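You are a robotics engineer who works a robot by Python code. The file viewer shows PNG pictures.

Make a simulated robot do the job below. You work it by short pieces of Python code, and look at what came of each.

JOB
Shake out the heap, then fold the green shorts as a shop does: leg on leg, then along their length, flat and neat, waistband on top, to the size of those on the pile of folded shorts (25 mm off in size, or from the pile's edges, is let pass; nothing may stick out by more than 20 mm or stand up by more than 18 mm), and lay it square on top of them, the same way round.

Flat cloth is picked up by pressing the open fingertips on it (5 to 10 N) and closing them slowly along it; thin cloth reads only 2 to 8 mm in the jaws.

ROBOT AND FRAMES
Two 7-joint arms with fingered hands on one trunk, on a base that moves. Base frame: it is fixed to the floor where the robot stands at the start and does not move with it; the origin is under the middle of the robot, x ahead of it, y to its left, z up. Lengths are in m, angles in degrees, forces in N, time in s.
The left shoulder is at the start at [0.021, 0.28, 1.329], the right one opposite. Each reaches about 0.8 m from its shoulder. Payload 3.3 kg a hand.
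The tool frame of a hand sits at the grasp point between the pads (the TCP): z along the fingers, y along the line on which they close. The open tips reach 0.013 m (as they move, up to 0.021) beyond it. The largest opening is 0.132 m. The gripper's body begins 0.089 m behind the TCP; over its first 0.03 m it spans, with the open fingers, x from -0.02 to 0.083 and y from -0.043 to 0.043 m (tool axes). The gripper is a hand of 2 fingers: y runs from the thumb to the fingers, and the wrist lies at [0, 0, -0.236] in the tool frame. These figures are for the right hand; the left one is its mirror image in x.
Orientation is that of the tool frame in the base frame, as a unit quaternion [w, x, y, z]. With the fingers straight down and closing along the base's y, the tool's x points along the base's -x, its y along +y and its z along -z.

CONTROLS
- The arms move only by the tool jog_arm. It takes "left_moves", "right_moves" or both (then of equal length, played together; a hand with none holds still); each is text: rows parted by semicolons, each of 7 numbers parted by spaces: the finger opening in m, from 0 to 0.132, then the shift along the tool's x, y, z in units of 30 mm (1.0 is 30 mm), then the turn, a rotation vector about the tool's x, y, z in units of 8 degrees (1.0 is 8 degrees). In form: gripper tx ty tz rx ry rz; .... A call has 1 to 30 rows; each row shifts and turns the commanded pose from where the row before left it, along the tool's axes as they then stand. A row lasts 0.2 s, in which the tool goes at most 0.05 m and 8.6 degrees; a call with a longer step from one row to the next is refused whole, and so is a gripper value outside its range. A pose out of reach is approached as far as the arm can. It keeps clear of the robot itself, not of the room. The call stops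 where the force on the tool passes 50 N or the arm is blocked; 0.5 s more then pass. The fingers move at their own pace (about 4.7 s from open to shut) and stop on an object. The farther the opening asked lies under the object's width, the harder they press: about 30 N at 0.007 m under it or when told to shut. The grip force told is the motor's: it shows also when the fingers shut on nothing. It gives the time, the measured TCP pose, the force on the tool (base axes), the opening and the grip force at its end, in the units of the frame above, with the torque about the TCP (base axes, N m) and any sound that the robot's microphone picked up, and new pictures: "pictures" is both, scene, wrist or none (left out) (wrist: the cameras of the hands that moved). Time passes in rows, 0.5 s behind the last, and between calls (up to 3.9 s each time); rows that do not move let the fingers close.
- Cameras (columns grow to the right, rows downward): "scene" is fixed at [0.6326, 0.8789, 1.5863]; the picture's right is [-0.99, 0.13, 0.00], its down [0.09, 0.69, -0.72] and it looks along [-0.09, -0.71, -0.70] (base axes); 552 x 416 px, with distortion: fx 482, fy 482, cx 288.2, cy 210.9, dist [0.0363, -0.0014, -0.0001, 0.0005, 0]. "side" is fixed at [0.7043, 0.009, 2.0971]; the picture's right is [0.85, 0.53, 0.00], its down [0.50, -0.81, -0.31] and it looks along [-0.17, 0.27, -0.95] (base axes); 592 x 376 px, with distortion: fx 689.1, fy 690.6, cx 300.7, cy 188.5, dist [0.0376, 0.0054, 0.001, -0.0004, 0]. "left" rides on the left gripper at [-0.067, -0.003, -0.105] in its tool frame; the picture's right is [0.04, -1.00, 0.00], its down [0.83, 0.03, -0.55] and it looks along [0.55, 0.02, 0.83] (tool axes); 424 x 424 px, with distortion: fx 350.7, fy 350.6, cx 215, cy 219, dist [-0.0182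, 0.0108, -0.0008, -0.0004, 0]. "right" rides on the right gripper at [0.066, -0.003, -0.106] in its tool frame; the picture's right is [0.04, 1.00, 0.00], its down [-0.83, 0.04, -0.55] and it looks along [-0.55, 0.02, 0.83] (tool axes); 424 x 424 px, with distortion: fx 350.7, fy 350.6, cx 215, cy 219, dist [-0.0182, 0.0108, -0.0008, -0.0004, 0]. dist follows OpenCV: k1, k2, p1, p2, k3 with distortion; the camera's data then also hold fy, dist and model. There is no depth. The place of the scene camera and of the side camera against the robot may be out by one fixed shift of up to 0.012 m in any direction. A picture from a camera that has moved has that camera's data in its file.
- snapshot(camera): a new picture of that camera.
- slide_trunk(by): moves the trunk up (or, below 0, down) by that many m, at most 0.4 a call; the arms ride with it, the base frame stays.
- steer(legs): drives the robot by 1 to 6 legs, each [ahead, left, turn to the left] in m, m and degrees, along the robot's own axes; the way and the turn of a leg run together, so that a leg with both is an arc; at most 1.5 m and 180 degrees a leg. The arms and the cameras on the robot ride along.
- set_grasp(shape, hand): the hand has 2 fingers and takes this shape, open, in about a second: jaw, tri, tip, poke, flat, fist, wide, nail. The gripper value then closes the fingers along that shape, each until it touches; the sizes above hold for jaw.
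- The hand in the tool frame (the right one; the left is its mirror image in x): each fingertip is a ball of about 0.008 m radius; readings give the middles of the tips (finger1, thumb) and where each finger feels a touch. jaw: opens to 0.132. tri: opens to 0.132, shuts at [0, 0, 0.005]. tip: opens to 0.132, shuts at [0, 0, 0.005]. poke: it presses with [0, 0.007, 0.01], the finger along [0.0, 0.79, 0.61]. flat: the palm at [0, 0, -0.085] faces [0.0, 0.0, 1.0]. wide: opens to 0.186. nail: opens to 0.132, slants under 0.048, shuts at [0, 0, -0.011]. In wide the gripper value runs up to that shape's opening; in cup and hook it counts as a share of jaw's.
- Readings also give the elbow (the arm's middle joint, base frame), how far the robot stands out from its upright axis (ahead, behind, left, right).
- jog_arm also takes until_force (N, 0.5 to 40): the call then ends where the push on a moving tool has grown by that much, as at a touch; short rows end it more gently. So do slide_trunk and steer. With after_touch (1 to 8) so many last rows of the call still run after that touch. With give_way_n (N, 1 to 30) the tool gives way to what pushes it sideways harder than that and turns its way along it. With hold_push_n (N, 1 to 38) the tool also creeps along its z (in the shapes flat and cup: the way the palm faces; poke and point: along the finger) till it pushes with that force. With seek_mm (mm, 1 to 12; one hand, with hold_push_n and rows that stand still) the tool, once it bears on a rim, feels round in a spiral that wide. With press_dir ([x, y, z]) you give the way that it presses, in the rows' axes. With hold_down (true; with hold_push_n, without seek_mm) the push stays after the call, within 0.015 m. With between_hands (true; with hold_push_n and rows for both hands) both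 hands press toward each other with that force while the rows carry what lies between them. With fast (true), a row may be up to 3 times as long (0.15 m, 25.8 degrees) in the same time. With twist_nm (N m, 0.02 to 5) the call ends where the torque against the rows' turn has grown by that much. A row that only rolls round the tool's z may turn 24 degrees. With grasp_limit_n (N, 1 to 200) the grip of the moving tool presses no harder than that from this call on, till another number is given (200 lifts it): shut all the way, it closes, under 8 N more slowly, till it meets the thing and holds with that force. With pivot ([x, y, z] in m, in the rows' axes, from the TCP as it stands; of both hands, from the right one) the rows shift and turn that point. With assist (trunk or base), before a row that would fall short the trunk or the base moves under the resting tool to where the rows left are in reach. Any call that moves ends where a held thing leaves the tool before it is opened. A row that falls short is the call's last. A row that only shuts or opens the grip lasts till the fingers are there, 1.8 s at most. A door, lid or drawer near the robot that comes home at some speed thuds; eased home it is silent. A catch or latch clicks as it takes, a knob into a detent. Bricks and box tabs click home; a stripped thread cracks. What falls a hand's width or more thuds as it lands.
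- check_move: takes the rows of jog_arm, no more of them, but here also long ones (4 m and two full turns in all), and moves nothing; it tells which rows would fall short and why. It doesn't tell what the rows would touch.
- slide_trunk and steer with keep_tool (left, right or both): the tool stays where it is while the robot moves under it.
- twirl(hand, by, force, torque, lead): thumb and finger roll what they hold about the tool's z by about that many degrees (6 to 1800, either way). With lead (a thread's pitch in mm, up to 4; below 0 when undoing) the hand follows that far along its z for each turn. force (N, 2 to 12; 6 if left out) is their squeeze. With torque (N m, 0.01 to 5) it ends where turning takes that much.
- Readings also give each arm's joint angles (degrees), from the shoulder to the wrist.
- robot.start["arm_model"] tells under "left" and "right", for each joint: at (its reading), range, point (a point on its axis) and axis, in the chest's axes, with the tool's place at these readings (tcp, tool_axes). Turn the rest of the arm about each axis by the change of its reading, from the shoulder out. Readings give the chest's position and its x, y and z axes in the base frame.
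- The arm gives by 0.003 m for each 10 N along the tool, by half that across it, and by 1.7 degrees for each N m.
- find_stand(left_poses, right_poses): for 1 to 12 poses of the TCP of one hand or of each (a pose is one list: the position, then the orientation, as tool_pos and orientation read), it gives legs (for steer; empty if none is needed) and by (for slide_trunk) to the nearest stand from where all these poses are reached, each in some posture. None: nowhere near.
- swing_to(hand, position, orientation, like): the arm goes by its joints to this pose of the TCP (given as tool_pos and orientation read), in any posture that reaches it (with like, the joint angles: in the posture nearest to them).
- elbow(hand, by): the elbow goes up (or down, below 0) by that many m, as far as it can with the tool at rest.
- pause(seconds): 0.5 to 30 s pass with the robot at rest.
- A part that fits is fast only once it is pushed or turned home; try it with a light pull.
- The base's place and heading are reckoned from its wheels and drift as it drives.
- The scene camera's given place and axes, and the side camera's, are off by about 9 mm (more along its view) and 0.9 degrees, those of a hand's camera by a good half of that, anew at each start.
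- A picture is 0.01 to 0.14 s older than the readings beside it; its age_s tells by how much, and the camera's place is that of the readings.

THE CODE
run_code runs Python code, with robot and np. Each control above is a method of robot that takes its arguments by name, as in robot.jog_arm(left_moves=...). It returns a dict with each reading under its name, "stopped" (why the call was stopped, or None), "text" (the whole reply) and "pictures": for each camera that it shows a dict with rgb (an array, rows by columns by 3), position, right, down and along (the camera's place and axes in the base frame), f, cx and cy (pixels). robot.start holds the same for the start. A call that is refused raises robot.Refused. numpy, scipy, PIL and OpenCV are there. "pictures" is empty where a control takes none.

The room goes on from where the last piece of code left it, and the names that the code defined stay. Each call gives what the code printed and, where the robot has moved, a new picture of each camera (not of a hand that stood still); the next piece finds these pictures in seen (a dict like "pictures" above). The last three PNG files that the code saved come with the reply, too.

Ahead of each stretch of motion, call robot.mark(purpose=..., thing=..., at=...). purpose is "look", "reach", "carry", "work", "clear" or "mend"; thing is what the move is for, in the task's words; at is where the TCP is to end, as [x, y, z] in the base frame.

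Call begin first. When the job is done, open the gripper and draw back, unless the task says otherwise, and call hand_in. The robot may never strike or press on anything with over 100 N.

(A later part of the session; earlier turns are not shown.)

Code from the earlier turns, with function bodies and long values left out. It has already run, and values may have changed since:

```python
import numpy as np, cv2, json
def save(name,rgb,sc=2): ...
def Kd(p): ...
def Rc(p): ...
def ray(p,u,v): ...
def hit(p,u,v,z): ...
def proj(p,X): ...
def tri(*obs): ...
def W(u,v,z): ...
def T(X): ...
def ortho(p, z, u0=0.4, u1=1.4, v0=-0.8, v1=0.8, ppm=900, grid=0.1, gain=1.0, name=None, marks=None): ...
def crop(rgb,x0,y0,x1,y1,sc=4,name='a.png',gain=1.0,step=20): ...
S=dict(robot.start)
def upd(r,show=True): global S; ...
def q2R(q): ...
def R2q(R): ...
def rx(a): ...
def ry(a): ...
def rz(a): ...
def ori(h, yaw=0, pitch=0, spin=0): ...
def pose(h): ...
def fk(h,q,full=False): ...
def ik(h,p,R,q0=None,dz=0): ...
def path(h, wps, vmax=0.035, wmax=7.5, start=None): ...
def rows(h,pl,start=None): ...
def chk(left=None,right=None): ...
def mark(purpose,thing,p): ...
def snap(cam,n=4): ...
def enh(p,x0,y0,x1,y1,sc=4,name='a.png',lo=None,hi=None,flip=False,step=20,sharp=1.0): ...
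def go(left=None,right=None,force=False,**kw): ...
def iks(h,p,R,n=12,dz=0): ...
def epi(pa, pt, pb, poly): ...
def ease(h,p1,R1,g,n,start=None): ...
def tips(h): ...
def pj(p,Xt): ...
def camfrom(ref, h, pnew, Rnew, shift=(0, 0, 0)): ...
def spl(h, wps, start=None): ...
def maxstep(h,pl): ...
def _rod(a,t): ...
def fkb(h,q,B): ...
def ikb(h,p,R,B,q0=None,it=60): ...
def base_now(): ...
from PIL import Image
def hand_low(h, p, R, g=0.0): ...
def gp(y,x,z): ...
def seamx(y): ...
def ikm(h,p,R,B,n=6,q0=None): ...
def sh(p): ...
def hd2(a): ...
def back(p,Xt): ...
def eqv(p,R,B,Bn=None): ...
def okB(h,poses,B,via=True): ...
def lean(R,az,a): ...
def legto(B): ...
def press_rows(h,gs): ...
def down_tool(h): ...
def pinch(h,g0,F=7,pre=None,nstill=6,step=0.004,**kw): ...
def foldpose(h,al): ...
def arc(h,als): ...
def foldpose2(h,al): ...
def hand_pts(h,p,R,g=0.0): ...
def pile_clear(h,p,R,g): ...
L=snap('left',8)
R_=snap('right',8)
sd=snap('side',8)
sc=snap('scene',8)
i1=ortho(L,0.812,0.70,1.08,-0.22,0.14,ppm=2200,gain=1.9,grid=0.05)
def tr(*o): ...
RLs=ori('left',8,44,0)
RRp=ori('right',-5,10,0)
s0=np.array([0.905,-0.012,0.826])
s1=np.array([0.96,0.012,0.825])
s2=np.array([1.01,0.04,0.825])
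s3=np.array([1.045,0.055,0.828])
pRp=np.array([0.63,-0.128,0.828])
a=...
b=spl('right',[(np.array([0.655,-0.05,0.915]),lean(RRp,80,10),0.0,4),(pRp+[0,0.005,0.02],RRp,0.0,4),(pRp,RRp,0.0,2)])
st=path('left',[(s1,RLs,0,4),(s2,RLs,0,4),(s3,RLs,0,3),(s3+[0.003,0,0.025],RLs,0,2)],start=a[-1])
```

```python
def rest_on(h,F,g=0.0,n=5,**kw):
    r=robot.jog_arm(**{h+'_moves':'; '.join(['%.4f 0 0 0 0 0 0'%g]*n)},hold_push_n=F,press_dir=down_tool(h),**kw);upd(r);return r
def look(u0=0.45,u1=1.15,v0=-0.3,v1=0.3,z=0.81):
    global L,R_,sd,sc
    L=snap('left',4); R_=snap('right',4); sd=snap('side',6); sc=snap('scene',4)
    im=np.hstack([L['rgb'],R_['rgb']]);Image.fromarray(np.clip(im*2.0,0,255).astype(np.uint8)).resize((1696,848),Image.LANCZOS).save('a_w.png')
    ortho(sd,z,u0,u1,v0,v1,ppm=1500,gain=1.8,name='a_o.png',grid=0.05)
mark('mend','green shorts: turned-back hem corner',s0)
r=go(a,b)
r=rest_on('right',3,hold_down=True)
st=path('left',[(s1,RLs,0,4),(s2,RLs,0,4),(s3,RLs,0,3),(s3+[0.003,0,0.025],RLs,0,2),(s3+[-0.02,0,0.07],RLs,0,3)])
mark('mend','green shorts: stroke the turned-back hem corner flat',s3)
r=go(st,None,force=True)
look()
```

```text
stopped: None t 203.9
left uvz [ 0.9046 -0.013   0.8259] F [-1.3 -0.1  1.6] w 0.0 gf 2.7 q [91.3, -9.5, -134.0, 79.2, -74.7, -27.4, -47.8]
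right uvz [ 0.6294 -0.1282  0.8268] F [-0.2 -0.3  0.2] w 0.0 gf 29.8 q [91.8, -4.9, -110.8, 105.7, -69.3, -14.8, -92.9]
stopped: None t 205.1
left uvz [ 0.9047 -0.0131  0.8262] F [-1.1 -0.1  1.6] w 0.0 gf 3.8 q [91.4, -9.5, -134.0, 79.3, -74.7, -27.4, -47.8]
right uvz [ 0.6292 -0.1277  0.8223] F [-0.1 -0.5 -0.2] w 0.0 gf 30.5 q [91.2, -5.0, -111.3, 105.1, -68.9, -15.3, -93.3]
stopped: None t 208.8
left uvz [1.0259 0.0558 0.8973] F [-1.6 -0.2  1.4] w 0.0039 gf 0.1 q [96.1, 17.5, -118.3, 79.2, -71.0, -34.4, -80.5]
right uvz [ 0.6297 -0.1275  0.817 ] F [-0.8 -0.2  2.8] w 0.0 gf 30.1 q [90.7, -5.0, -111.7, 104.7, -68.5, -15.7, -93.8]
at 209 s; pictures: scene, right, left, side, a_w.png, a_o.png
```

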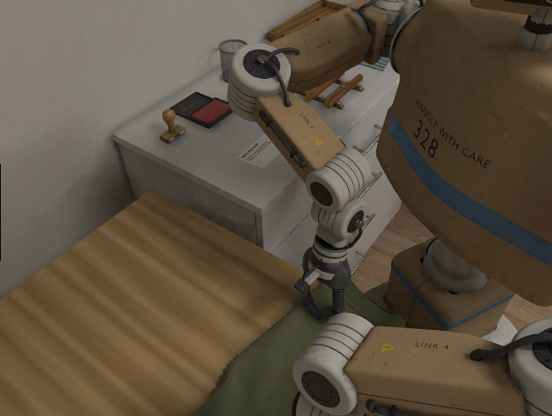

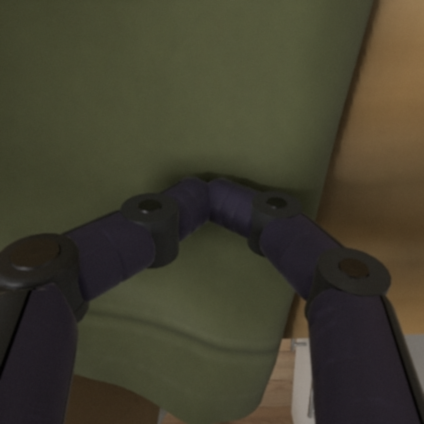

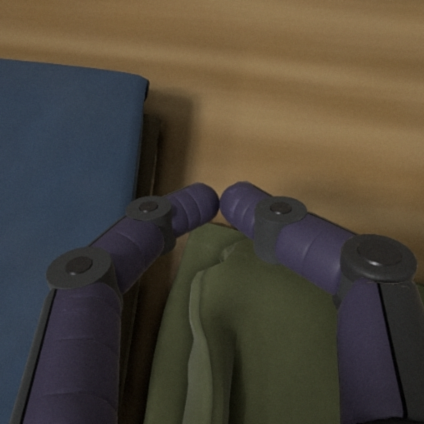

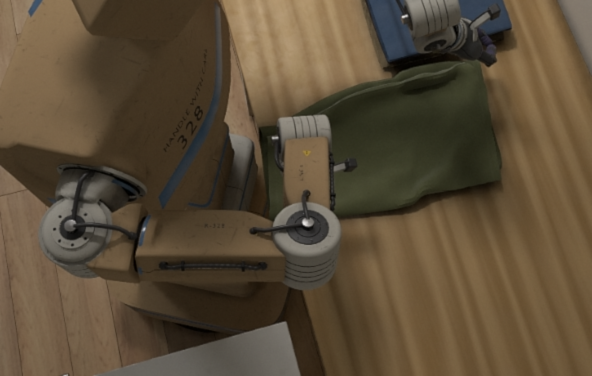

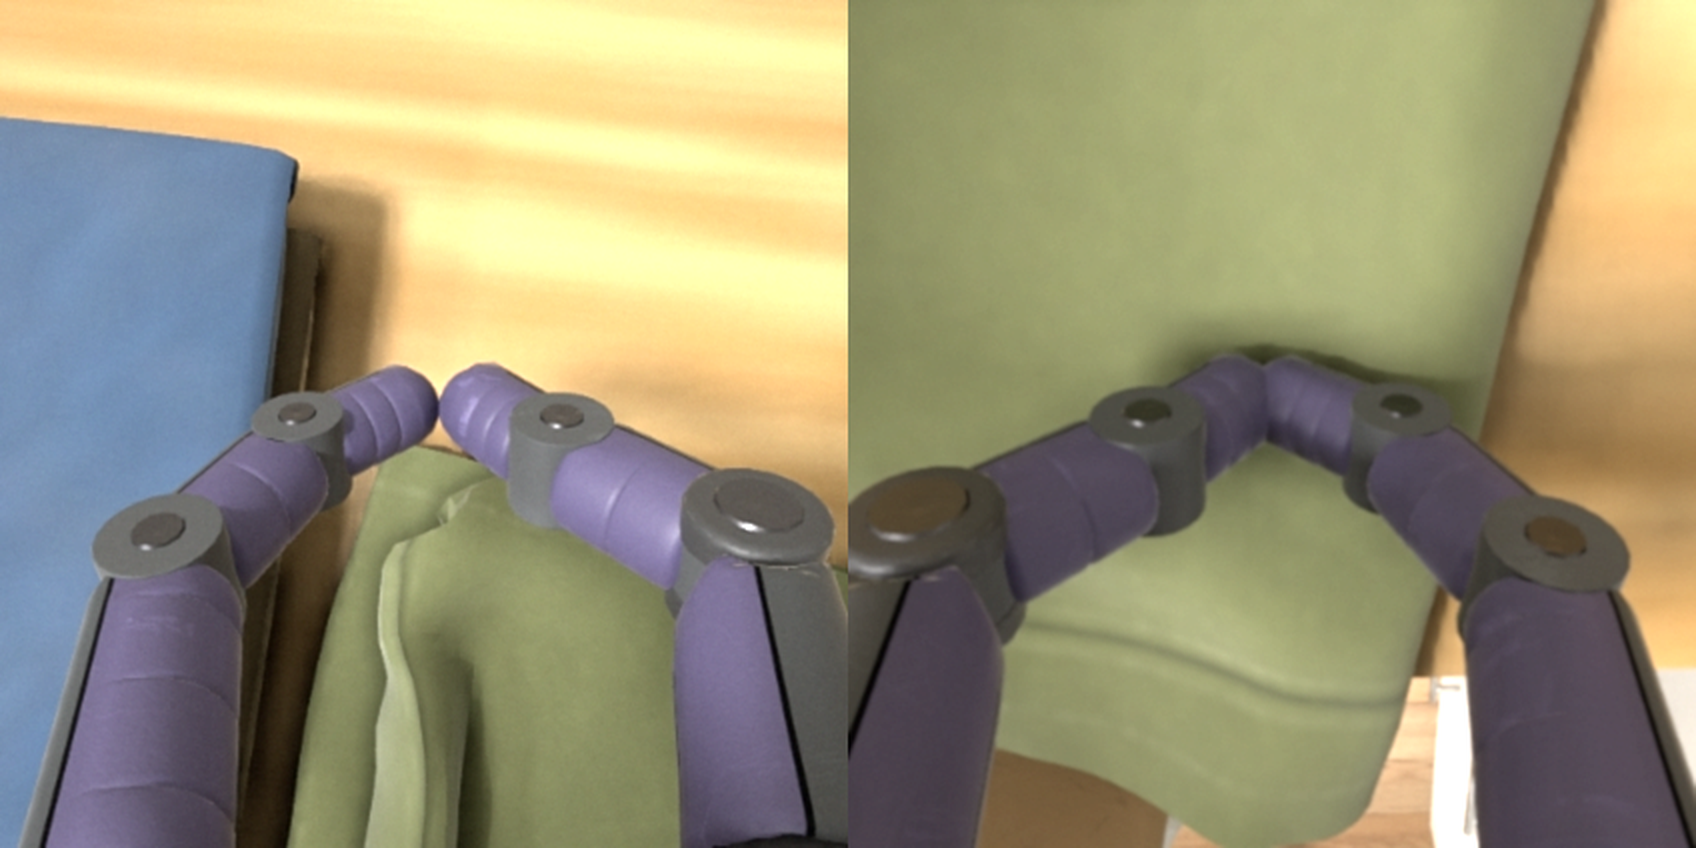

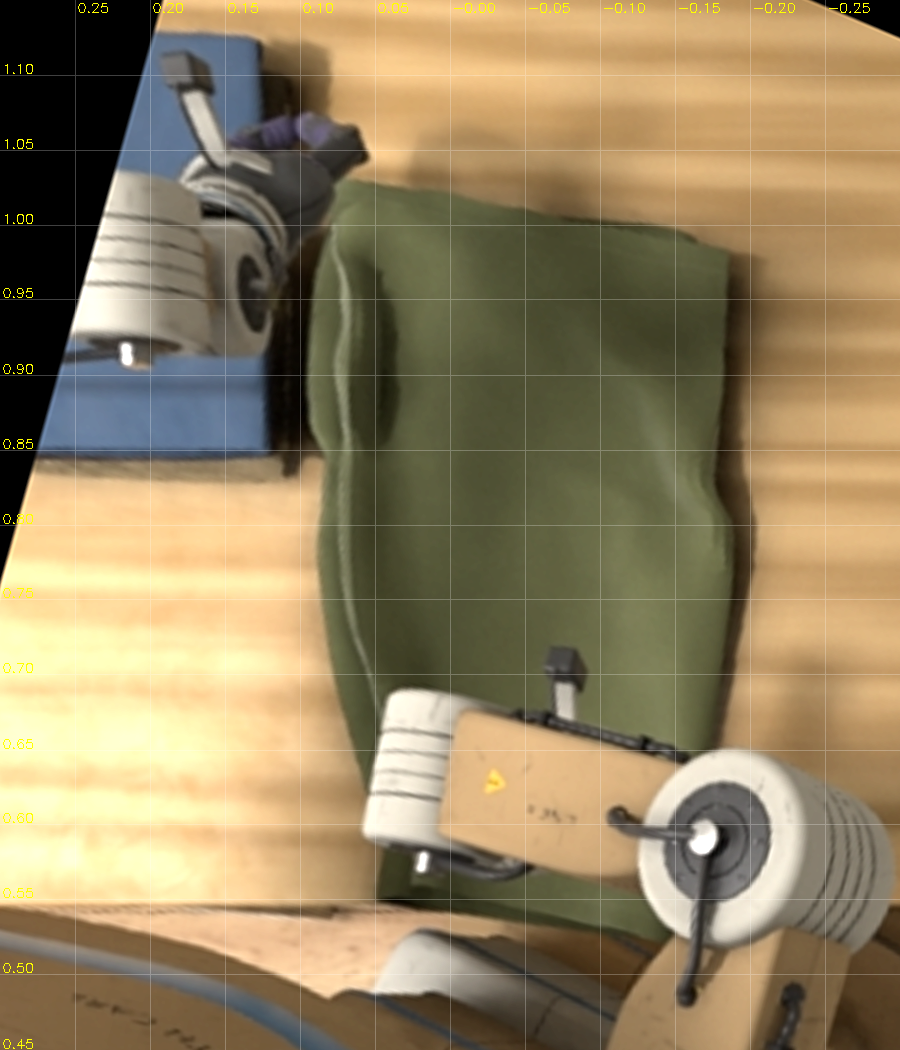

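```python
RL9=ori('left',88,0,0)
q0_=np.array([0.882,0.008,0.824]);q1_=np.array([0.884,0.068,0.8205])
a=spl('left',[(np.array([0.95,0.035,0.895]),lean(ori('left',48,0,0),5,22),0.08,7),(q0_+[0.004,-0.002,0.03],RL9,0.08,7),(q0_,RL9,0.08,3)])
a+=path('left',[(q1_,RL9,0.08,6),(q1_+[0,0,-0.002],RL9,0.08,2),(q1_+[-0.003,0,0.02],RL9,0.08,2),(q1_+[-0.03,0,0.05],RL9,0.08,3)],start=a[-1])
print(len(a),min(pile_clear('left',*x) for x in a))
mark('mend','green shorts: stroke the standing side seam flat',q1_)
r=go(a,None)
look()
print(S['left_fingertips'])
```

```text
30 0.029
stopped: None t 215.3
left uvz [0.8538 0.0677 0.8713] F [-0.1 -0.1  0.7] w 0.0793 gf 0.0 q [100.4, 28.0, -113.6, 93.3, -70.2, 7.0, 0.1]
right uvz [ 0.6298 -0.1275  0.8169] F [-0.4 -0.1  3.4] w 0.0 gf 30.3 q [90.3, -5.1, -112.0, 104.3, -68.2, -16.0, -94.2]
[[-0.0002, 0.0473, 0.0054], [0.0, -0.0474, 0.0046]]
at 215 s; pictures: scene, left, side, a_w.png, a_o.png
```

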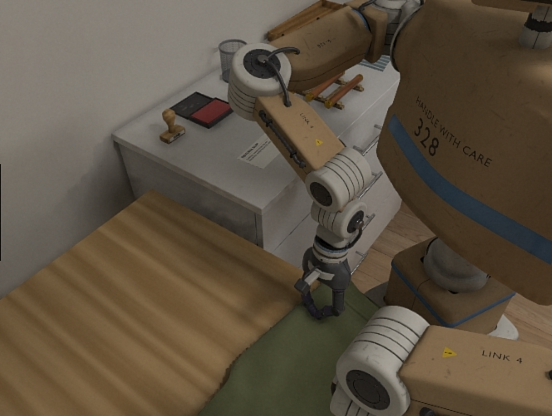

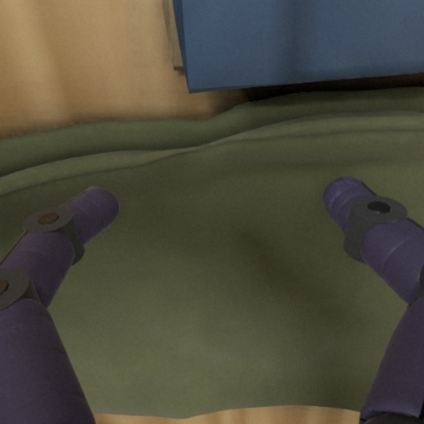

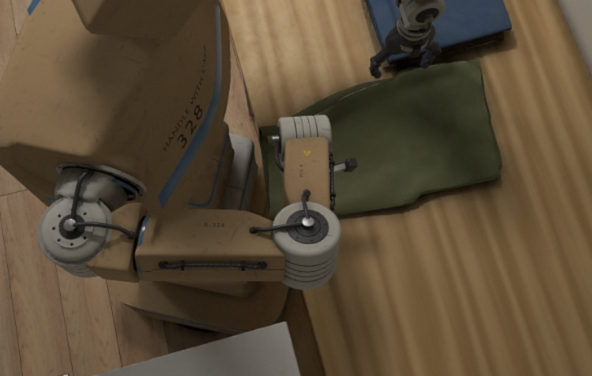

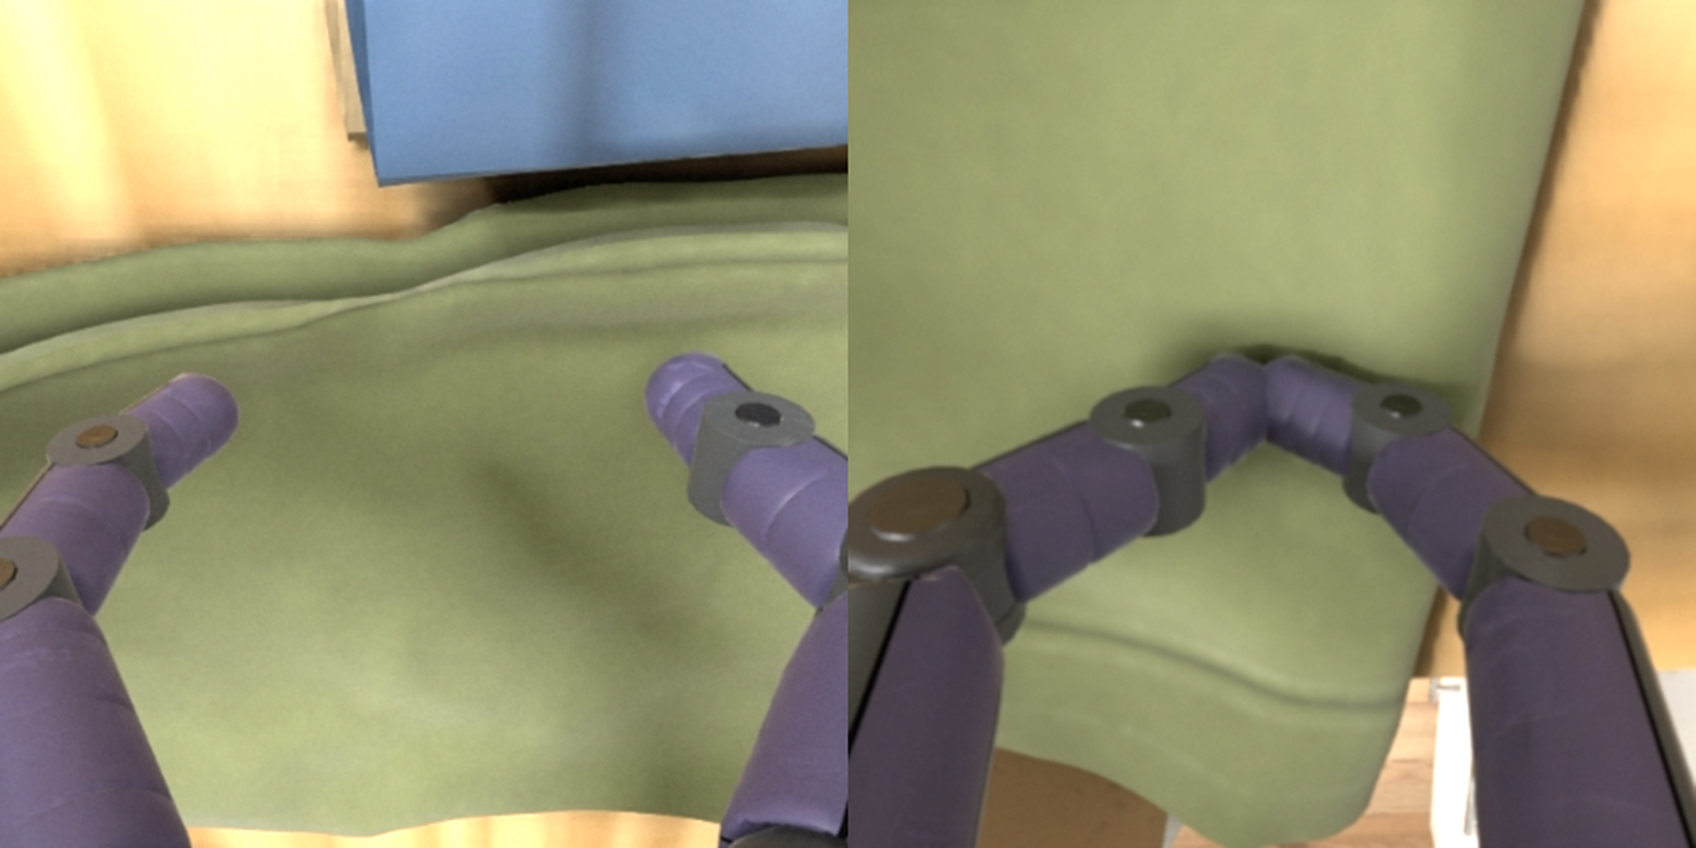

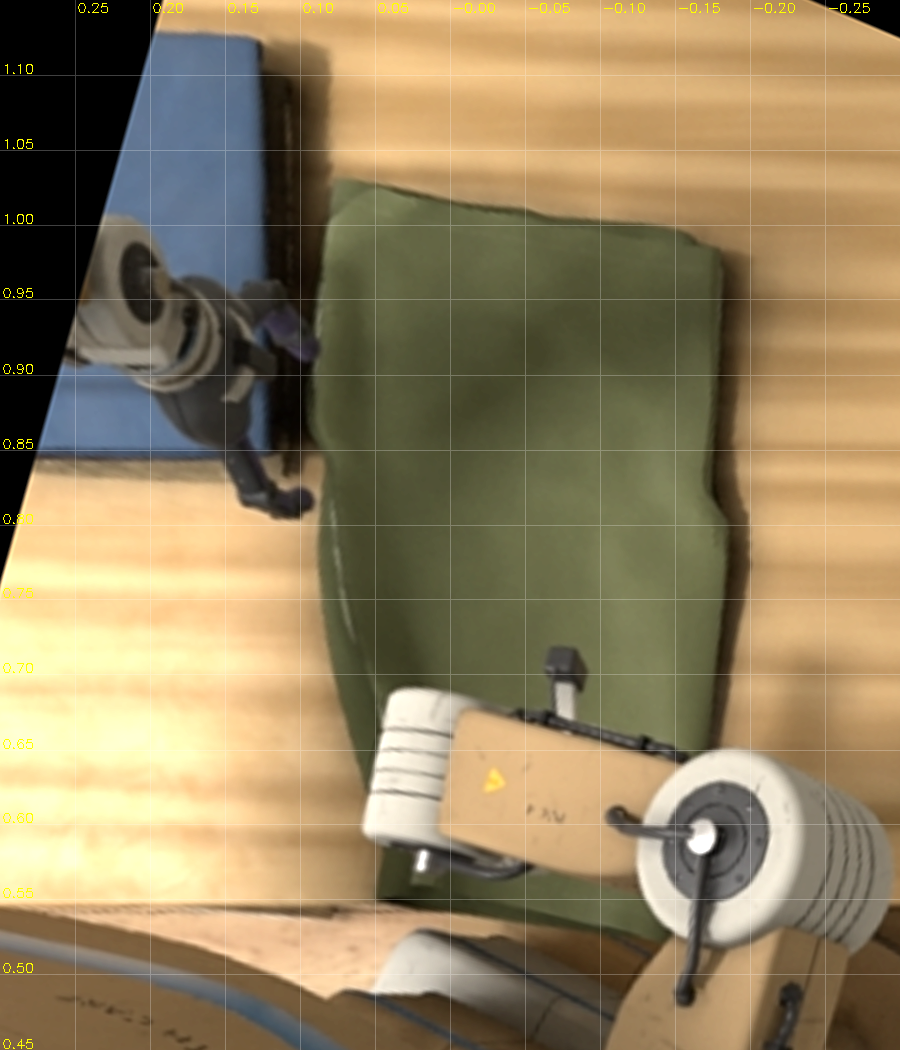

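```python
RL10=ori('left',104,0,0);pd_=np.array([0.657,0.054,0.84])
a=spl('left',[(np.array([0.75,0.062,0.872]),ori('left',97,0,0),0.08,4),(pd_,RL10,0.08,5)])
mark('reach','green shorts: slide them so the waistband overhangs the edge',pd_)
r=go(a,None)
L=snap('left',6)
i1=ortho(L,0.806,0.5,0.8,-0.2,0.14,ppm=2800,gain=2.2,grid=0.02,marks=[pd_+0.047*hd2(14),pd_-0.047*hd2(14)])
Image.fromarray(i1).save('a_o.png')
```

```text
stopped: None t 217.6
left uvz [0.6568 0.0528 0.84  ] F [-0.2 -0.3  0.8] w 0.0796 gf 0.0 q [94.4, 11.7, -111.1, 127.8, -71.9, -10.0, 65.7]
right uvz [ 0.6297 -0.1276  0.8169] F [-0.1  0.   3.2] w 0.0 gf 29.7 q [90.7, -5.0, -111.6, 104.6, -68.5, -15.7, -93.9]
at 218 s; pictures: scene, left, side, a_o.png
```

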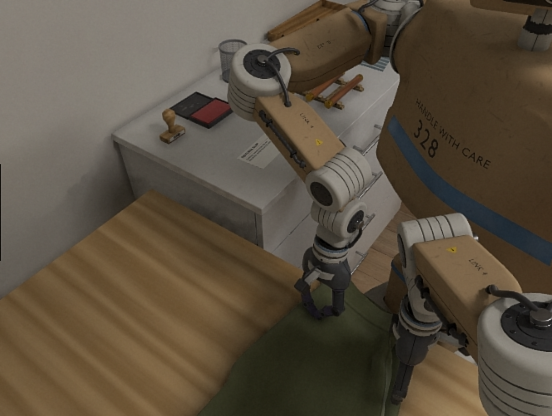

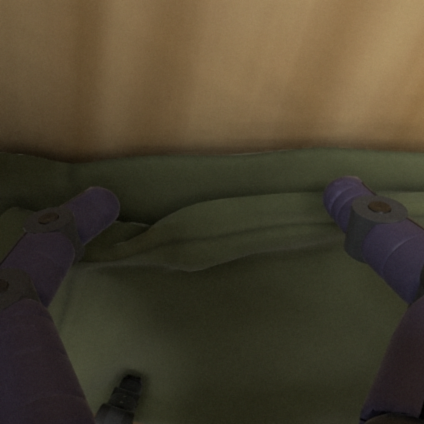

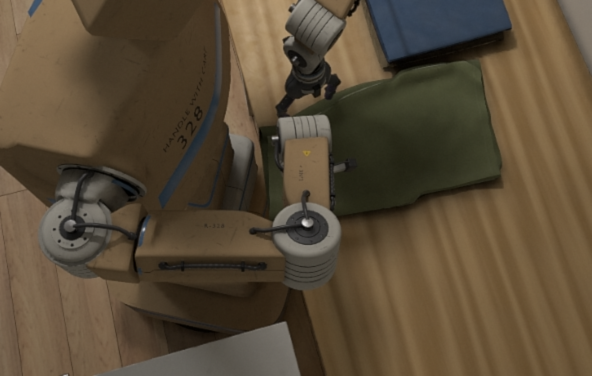

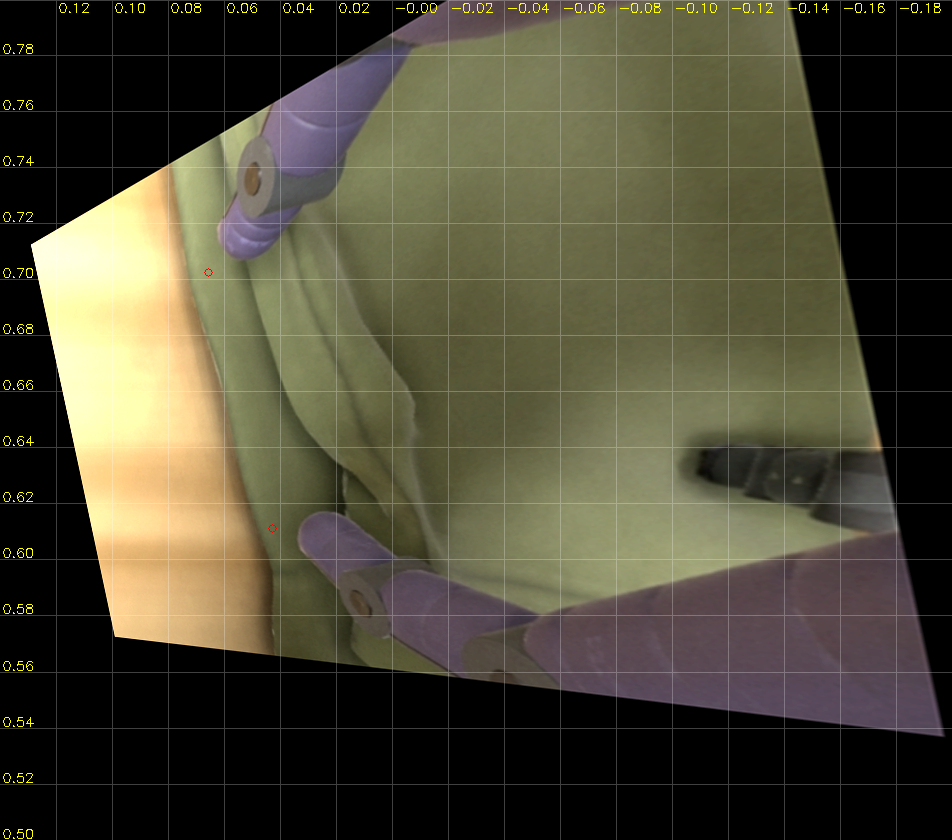

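```python
RL10=ori('left',106,0,0);pd_=np.array([0.657,0.0495,0.8175])
mark('work','green shorts: slide them so the waistband overhangs the edge',pd_-[0.032,0,0])
r=go(ease('left',pd_,RL10,0.08,3),None)
pL,RL=pose('left');pR,RR=pose('right')
a=[(pL,RL,0.08)]*3+ease('left',pL+[-0.033,0,0],RL,0.08,7)
b=[(pR,RR,0.0)]*3+ease('right',pR+[-0.030,0,0],RR,0.0,7)
r=go(a,b,hold_push_n=3.5)
look()
```

```text
stopped: None t 218.7
left uvz [0.6574 0.0495 0.8178] F [-0.4 -0.3  0.9] w 0.0796 gf 0.0 q [90.8, 11.1, -113.1, 124.0, -70.8, -13.1, 63.5]
right uvz [ 0.6297 -0.1276  0.8169] F [0.  0.1 3.1] w 0.0 gf 30.7 q [90.7, -5.0, -111.6, 104.6, -68.5, -15.7, -93.9]
stopped: None t 221.2
left uvz [0.624  0.0495 0.8153] F [ 1.7 -0.2  4.8] w 0.0793 gf 0.1 q [89.1, 5.8, -112.8, 127.2, -72.5, -15.5, 72.7]
right uvz [ 0.6005 -0.1276  0.8164] F [ 2.7 -0.4  6.7] w 0.0 gf 29.7 q [90.3, -4.4, -112.1, 112.3, -70.4, -19.2, -87.0]
at 221 s; pictures: scene, right, left, side, a_w.png, a_o.png
```

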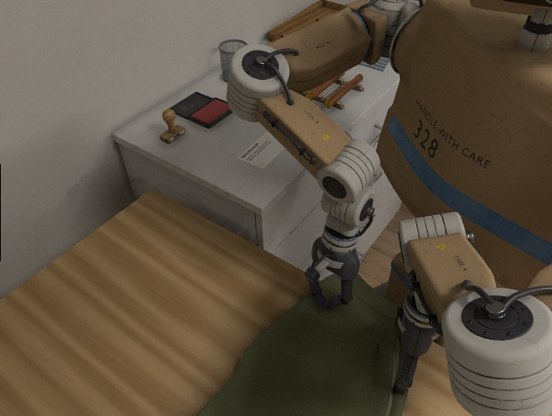

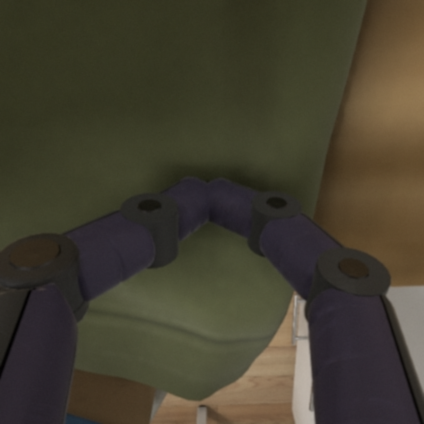

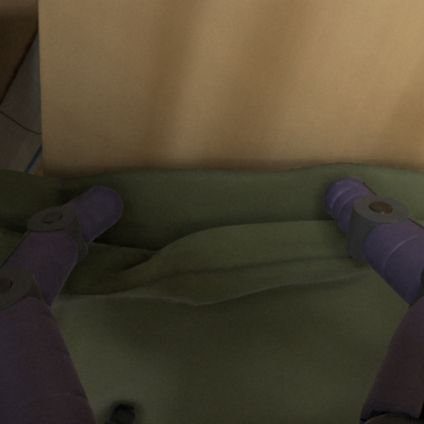

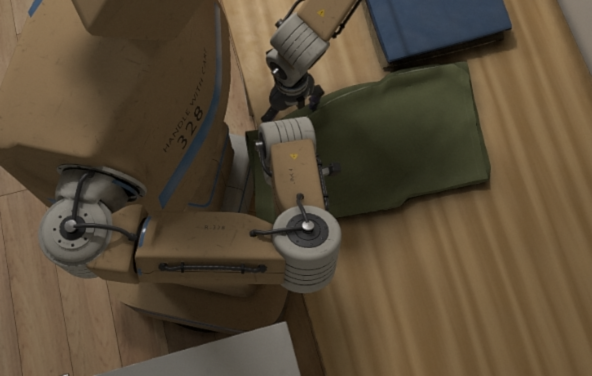

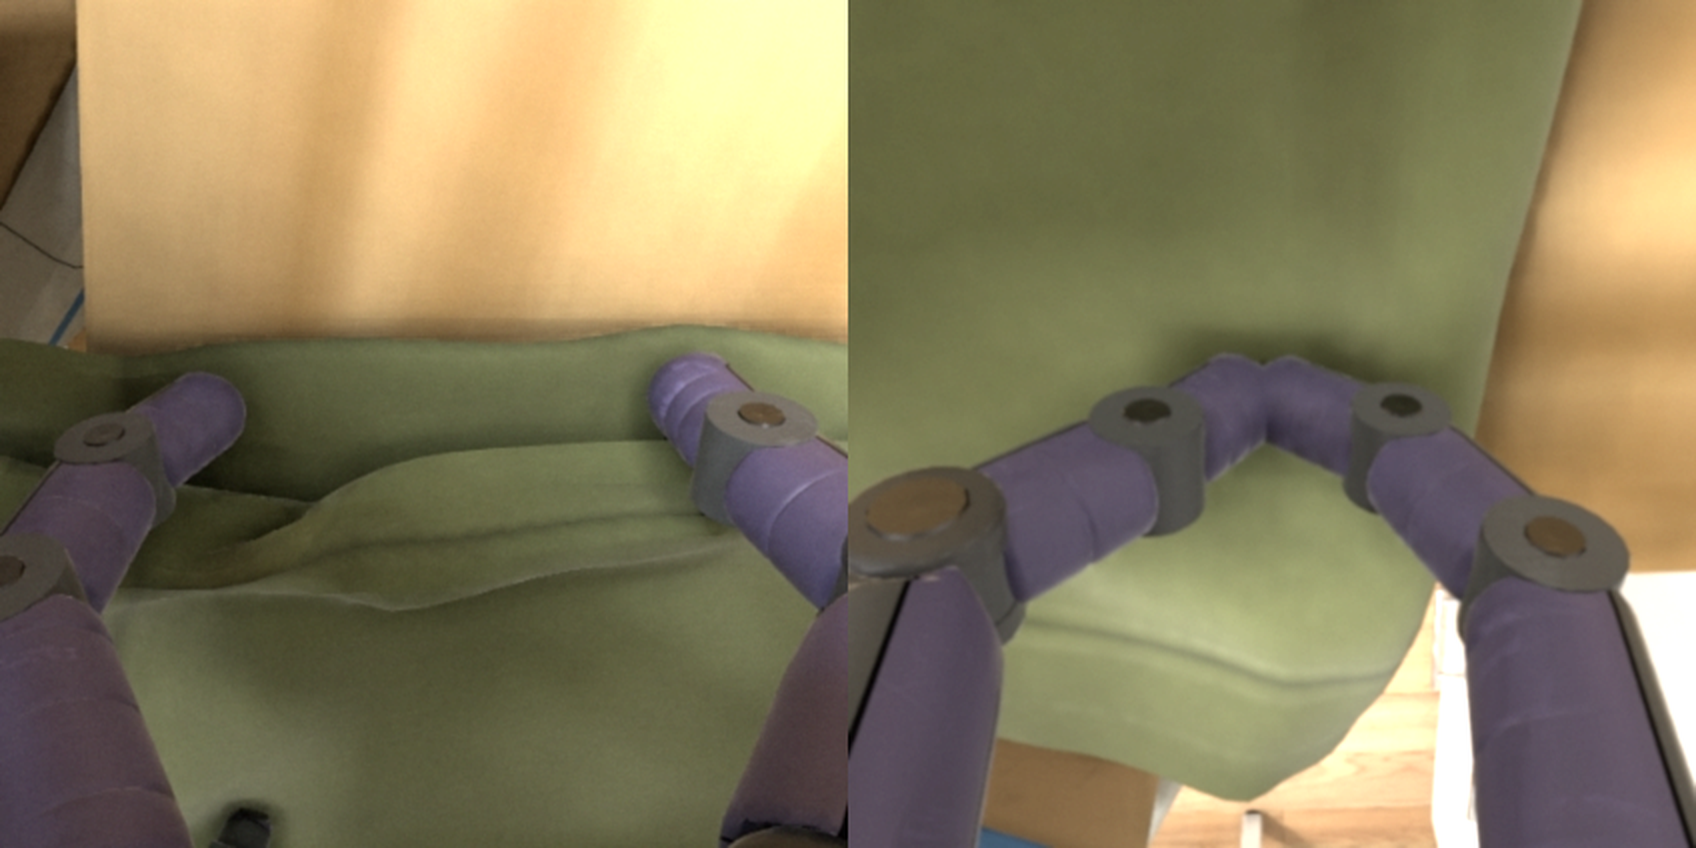

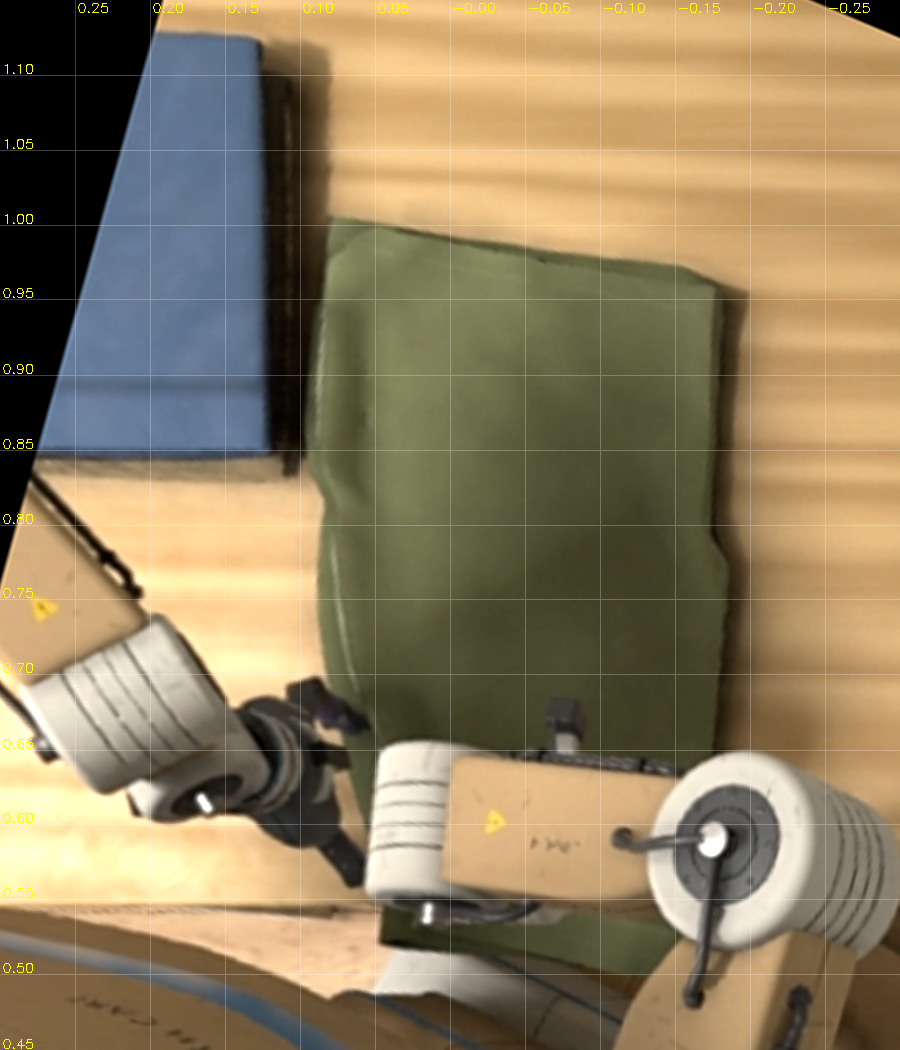

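```python
pL,RL=pose('left');pR,RR=pose('right')
RLa=ori('left',102,0,0);RLb=ori('left',111,0,0)
w0=np.array([0.622,-0.018,0.8205]);w1=np.array([0.621,0.030,0.8185])
a=spl('left',[(pL+[0,-0.004,0.028],RL,0.08,2),(np.array([0.623,0.012,0.855]),RLa,0.08,2),(w0+[0,0.003,0.016],RLa,0.08,2),(w0,RLa,0.08,2)])
b=spl('right',[(pR+[0,-0.003,0.03],RR,0.02,2),(np.array([0.61,-0.17,0.90]),ori('right',-5,16,-15),0.045,3),(np.array([0.63,-0.23,0.94]),ori('right',-5,24,-32),0.06,3)])
mark('mend','green shorts: unroll the upper seam at the waist',w1)
r=go(a,b)
pL,RL=pose('left')
a=[(pL,RL,0.08)]*2+ease('left',[w1[0],w1[1],pL[2]],RLb,0.08,8)
r=go(a,None,hold_push_n=2.0)
pL,RL=pose('left')
r=go(spl('left',[(pL+[0,0.002,0.025],RL,0.08,2),(pL+[0.01,0.03,0.08],RL,0.06,4)]),None)
look(v0=-0.3,v1=0.2,u0=0.45,u1=1.05)
enh(sc,280,250,460,416,sc=5,name='a_e2.png',lo=15,hi=110,step=10)
```

```text
stopped: None t 223.9
left uvz [ 0.6217 -0.0186  0.8189] F [-0.8 -0.3  2.7] w 0.082 gf 0.2 q [92.6, -4.6, -112.9, 111.9, -68.4, -7.3, 63.9]
right uvz [ 0.6294 -0.2307  0.9372] F [-0.2 -0.3 -0.1] w 0.0595 gf 0.0 q [111.3, 18.0, -109.3, 133.9, -68.1, -19.3, -56.6]
stopped: None t 226.3
left uvz [0.6208 0.03   0.8187] F [-0.3 -1.3  2.4] w 0.0805 gf 0.1 q [91.6, 1.8, -113.8, 123.9, -69.9, -13.0, 78.1]
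right uvz [ 0.6295 -0.2305  0.9371] F [-0.3 -0.4  0. ] w 0.0595 gf 0.0 q [111.3, 18.0, -109.3, 133.9, -68.1, -19.3, -56.6]
stopped: None t 228.1
left uvz [0.6316 0.0608 0.8987] F [-0.2 -0.3  0.7] w 0.0597 gf 0.0 q [105.3, 9.2, -106.3, 138.8, -70.6, -1.4, 85.8]
right uvz [ 0.6296 -0.2301  0.9372] F [-0.1 -0.2 -0.1] w 0.0595 gf 0.1 q [110.9, 17.9, -109.6, 133.7, -68.0, -19.7, -56.8]
at 228 s; pictures: scene, right, left, side, a_w.png, a_o.png, a_e2.png
```

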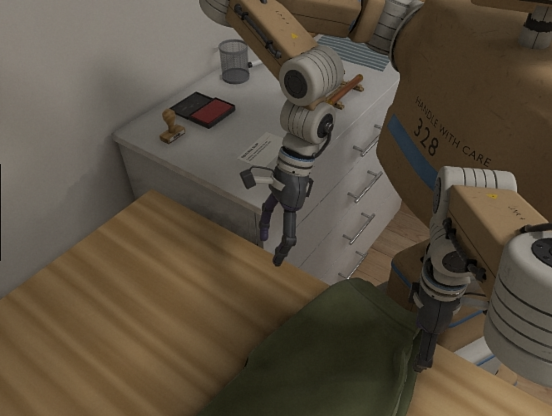

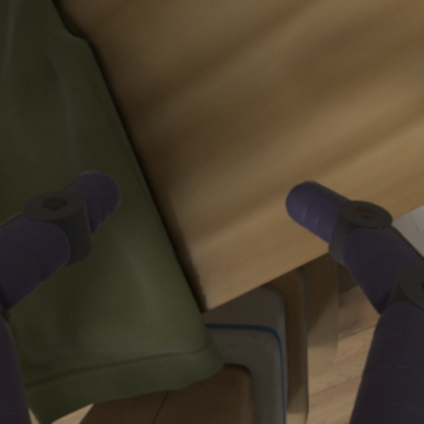

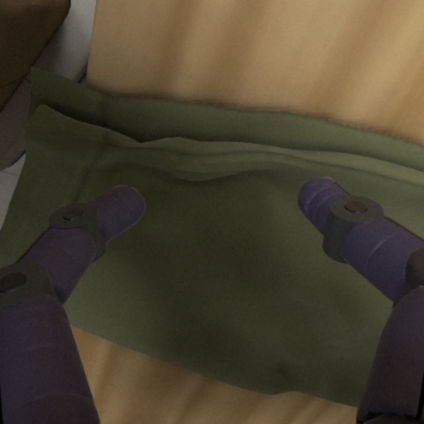

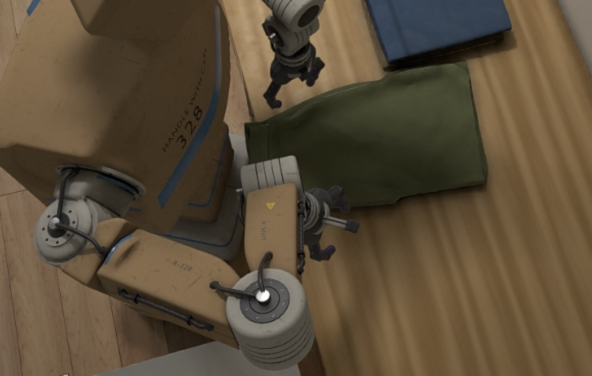

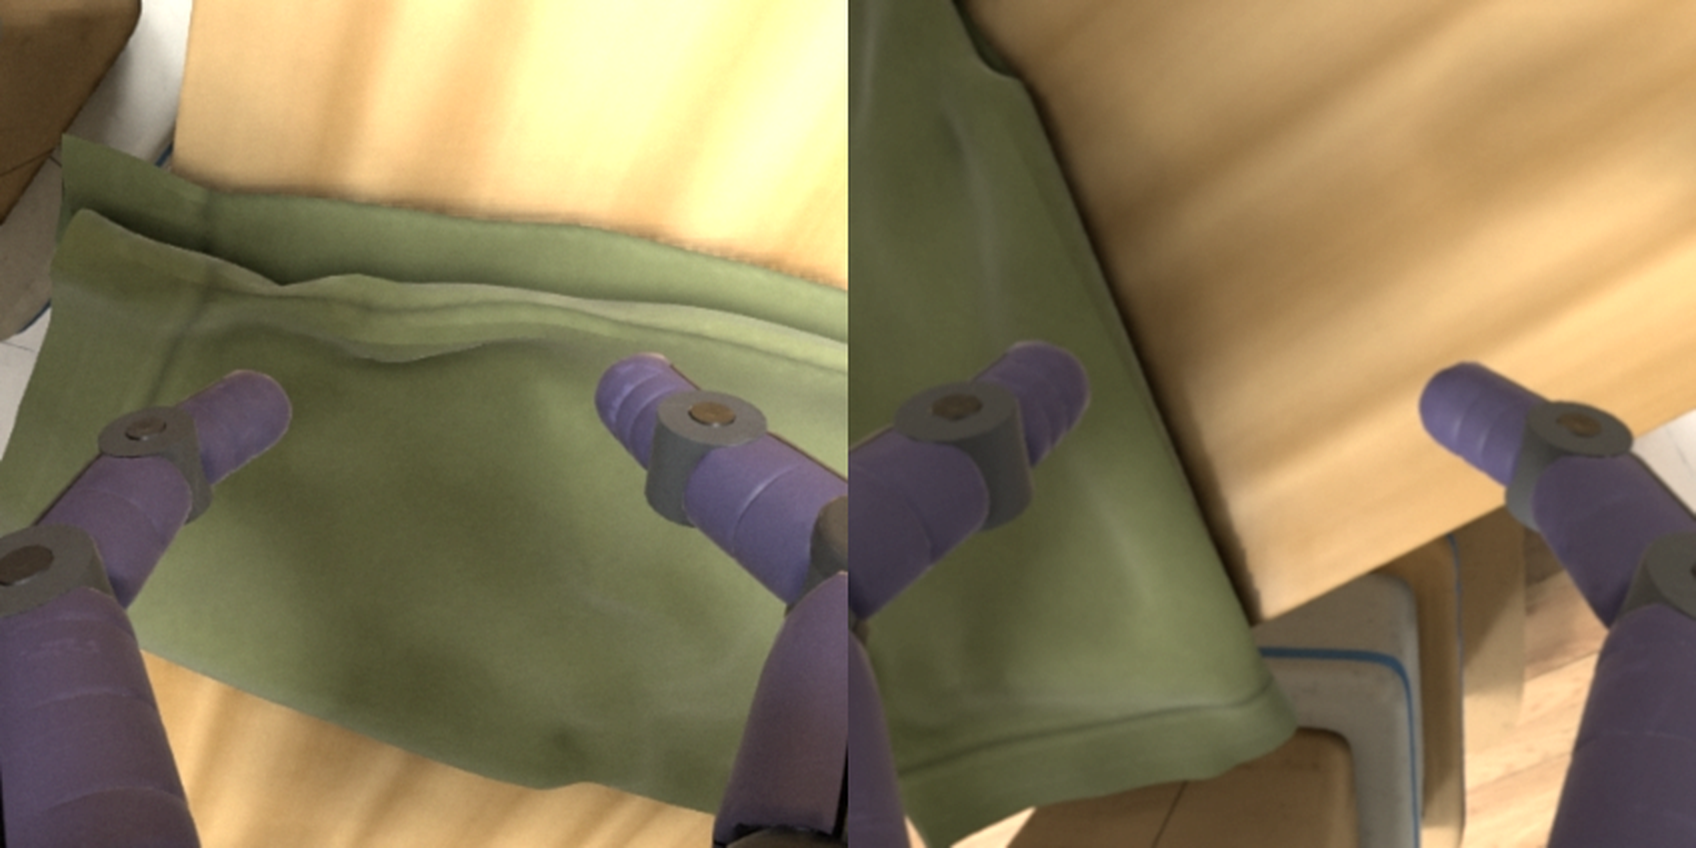

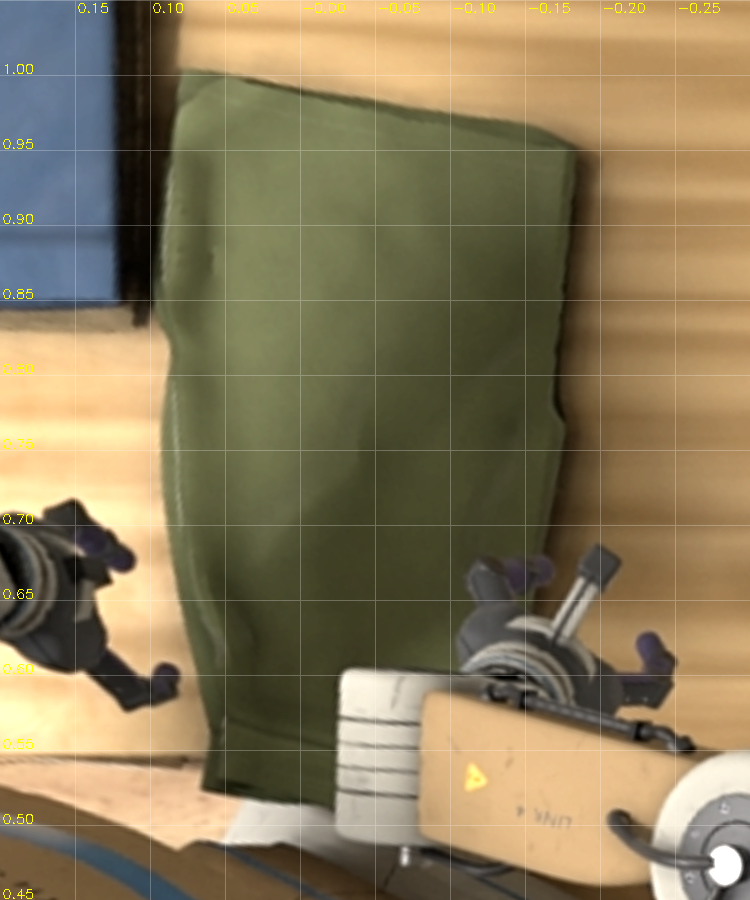

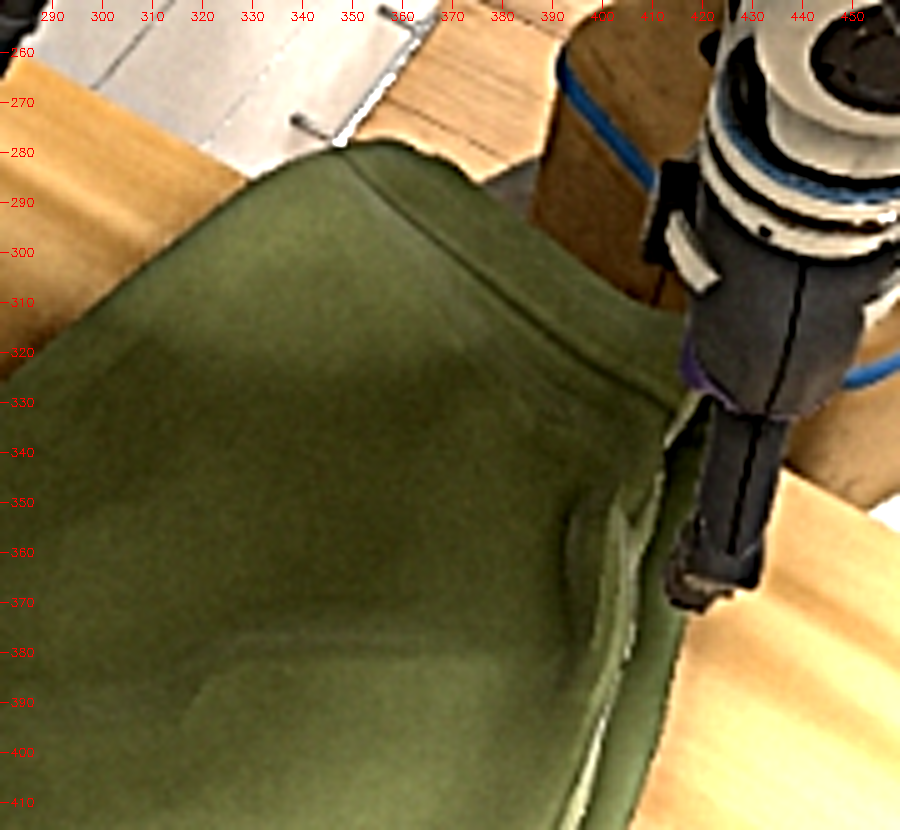

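```python
def wori(h,beta,yw=None):
    s_=1 if h=='left' else -1
    yw=(33 if h=='left' else 27) if yw is None else yw
    return ry(beta)@ori(h,-s_*yw,90,s_*90)
print(wori('left',10).round(2),wori('right',10).round(2))
tL=np.array([0.543,0.03,0.803]);tR=np.array([0.543,-0.108,0.803])
for B in ([0.10,0.04,0,-0.12],[0.15,0.04,0,-0.12],[0.20,0.04,0,-0.12],[0.15,0.04,-12,-0.12],[0.2,0.04,-12,-0.12],[0.15,0.02,-12,-0.05],[0.22,0.04,-12,-0.05]):
    o=[]
    for h,t in (('left',tL),('right',tR)):
        for be in (12,25):
            R=wori(h,be);q,e1,e2=ikm(h,t,R,B,6);q2,f1,f2=ikm(h,t-0.06*R[:,2],R,B,6,q)
            pts=fkb(h,q,B)[2]
            o.append('%s%d %s %.0f/%.0f el%s'%(h[0],be,q.astype(int),e1+4*e2,f1+4*f2,pts[3].round(2)))
    print(B);[print('   ',x) for x in o]
```

```text
[[-0.54 -0.17  0.83]
 [-0.84  0.   -0.54]
 [ 0.09 -0.98 -0.15]] [[ 0.45 -0.17  0.88]
 [-0.89 -0.    0.45]
 [-0.08 -0.98 -0.15]]
[0.1, 0.04, 0, -0.12]
    l12 [  18   14  -75   80   33   -7 -145] 0/0 el[0.21 0.36 0.94]
    l25 [  22   18  -74   90   23  -24 -136] 0/0 el[0.23 0.38 0.95]
    r12 [  12   36  -69   92   34   -4 -139] 0/0 el[ 0.18 -0.39  0.96]
    r25 [  16   41  -68  102   21  -20 -130] 0/0 el[ 0.19 -0.41  0.98]
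[0.15, 0.04, 0, -0.12]
    l12 [  12   16  -78   87   39   -7 -151] 0/0 el[0.23 0.37 0.93]
    l25 [  15   20  -76   97   30  -25 -143] 0/0 el[0.25 0.39 0.94]
    r12 [   6   38  -71   99   40   -3 -145] 0/0 el[ 0.2  -0.4   0.96]
    r25 [   9   43  -70  110   29  -20 -137] 0/0 el[ 0.21 -0.42  0.98]
[0.2, 0.04, 0, -0.12]
    l12 [   5   18  -80   93   44   -6 -157] 0/0 el[0.25 0.38 0.92]
    l25 [   8   21  -79  103   38  -24 -152] 0/0 el[0.26 0.4  0.93]
    r12 [  -1   40  -74  104   45    0 -150] 0/0 el[ 0.22 -0.41  0.97]
    r25 [   2   45  -72  115   37  -19 -145] 0/0 el[ 0.24 -0.43  0.98]
[0.15, 0.04, -12, -0.12]
    l12 [   5   22  -76   93   51   -8 -154] 0/0 el[0.27 0.38 0.93]
    l25 [   8   25  -74  104   44  -25 -149] 0/0 el[0.29 0.39 0.94]
    r12 [  16   31  -74   92   26   -2 -143] 0/0 el[ 0.16 -0.38  0.96]
    r25 [  20   35  -72  101   14  -19 -133] 0/0 el[ 0.17 -0.4   0.97]
[0.2, 0.04, -12, -0.12]
    l12 [  -1   21  -79   97   56   -5 -160] 0/0 el[0.29 0.38 0.93]
    l25 [   1   24  -77  108   51  -22 -158] 0/0 el[0.31 0.4  0.93]
    r12 [   9   35  -75   99   31   -1 -148] 0/0 el[ 0.18 -0.39  0.96]
    r25 [  13   39  -73  109   21  -19 -139] 0/0 el[ 0.19 -0.41  0.97]
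[0.15, 0.02, -12, -0.05]
    l12 [   3   17  -73   72   49    6 -143] 0/0 el[0.26 0.34 0.99]
    l25 [   6   24  -73   87   41  -12 -139] 0/0 el[0.28 0.37 1.  ]
    r12 [  14   19  -75   68   29   11 -140] 0/0 el[ 0.17 -0.34  1.  ]
    r25 [  18   25  -74   82   18   -7 -134] 0/0 el[ 0.18 -0.38  1.02]
[0.22, 0.04, -12, -0.05]
    l12 [  -4   13  -77   74   56    8 -149] 0/0 el[0.29 0.35 0.99]
    l25 [  -2   19  -78   89   50  -10 -148] 0/0 el[0.31 0.38 0.99]
    r12 [   6   28  -76   79   34   12 -144] 0/0 el[ 0.19 -0.36  1.01]
    r25 [   9   34  -75   93   25   -6 -139] 0/0 el[ 0.2  -0.39  1.03]
at 228 s; pictures: none, as the robot has not moved
```

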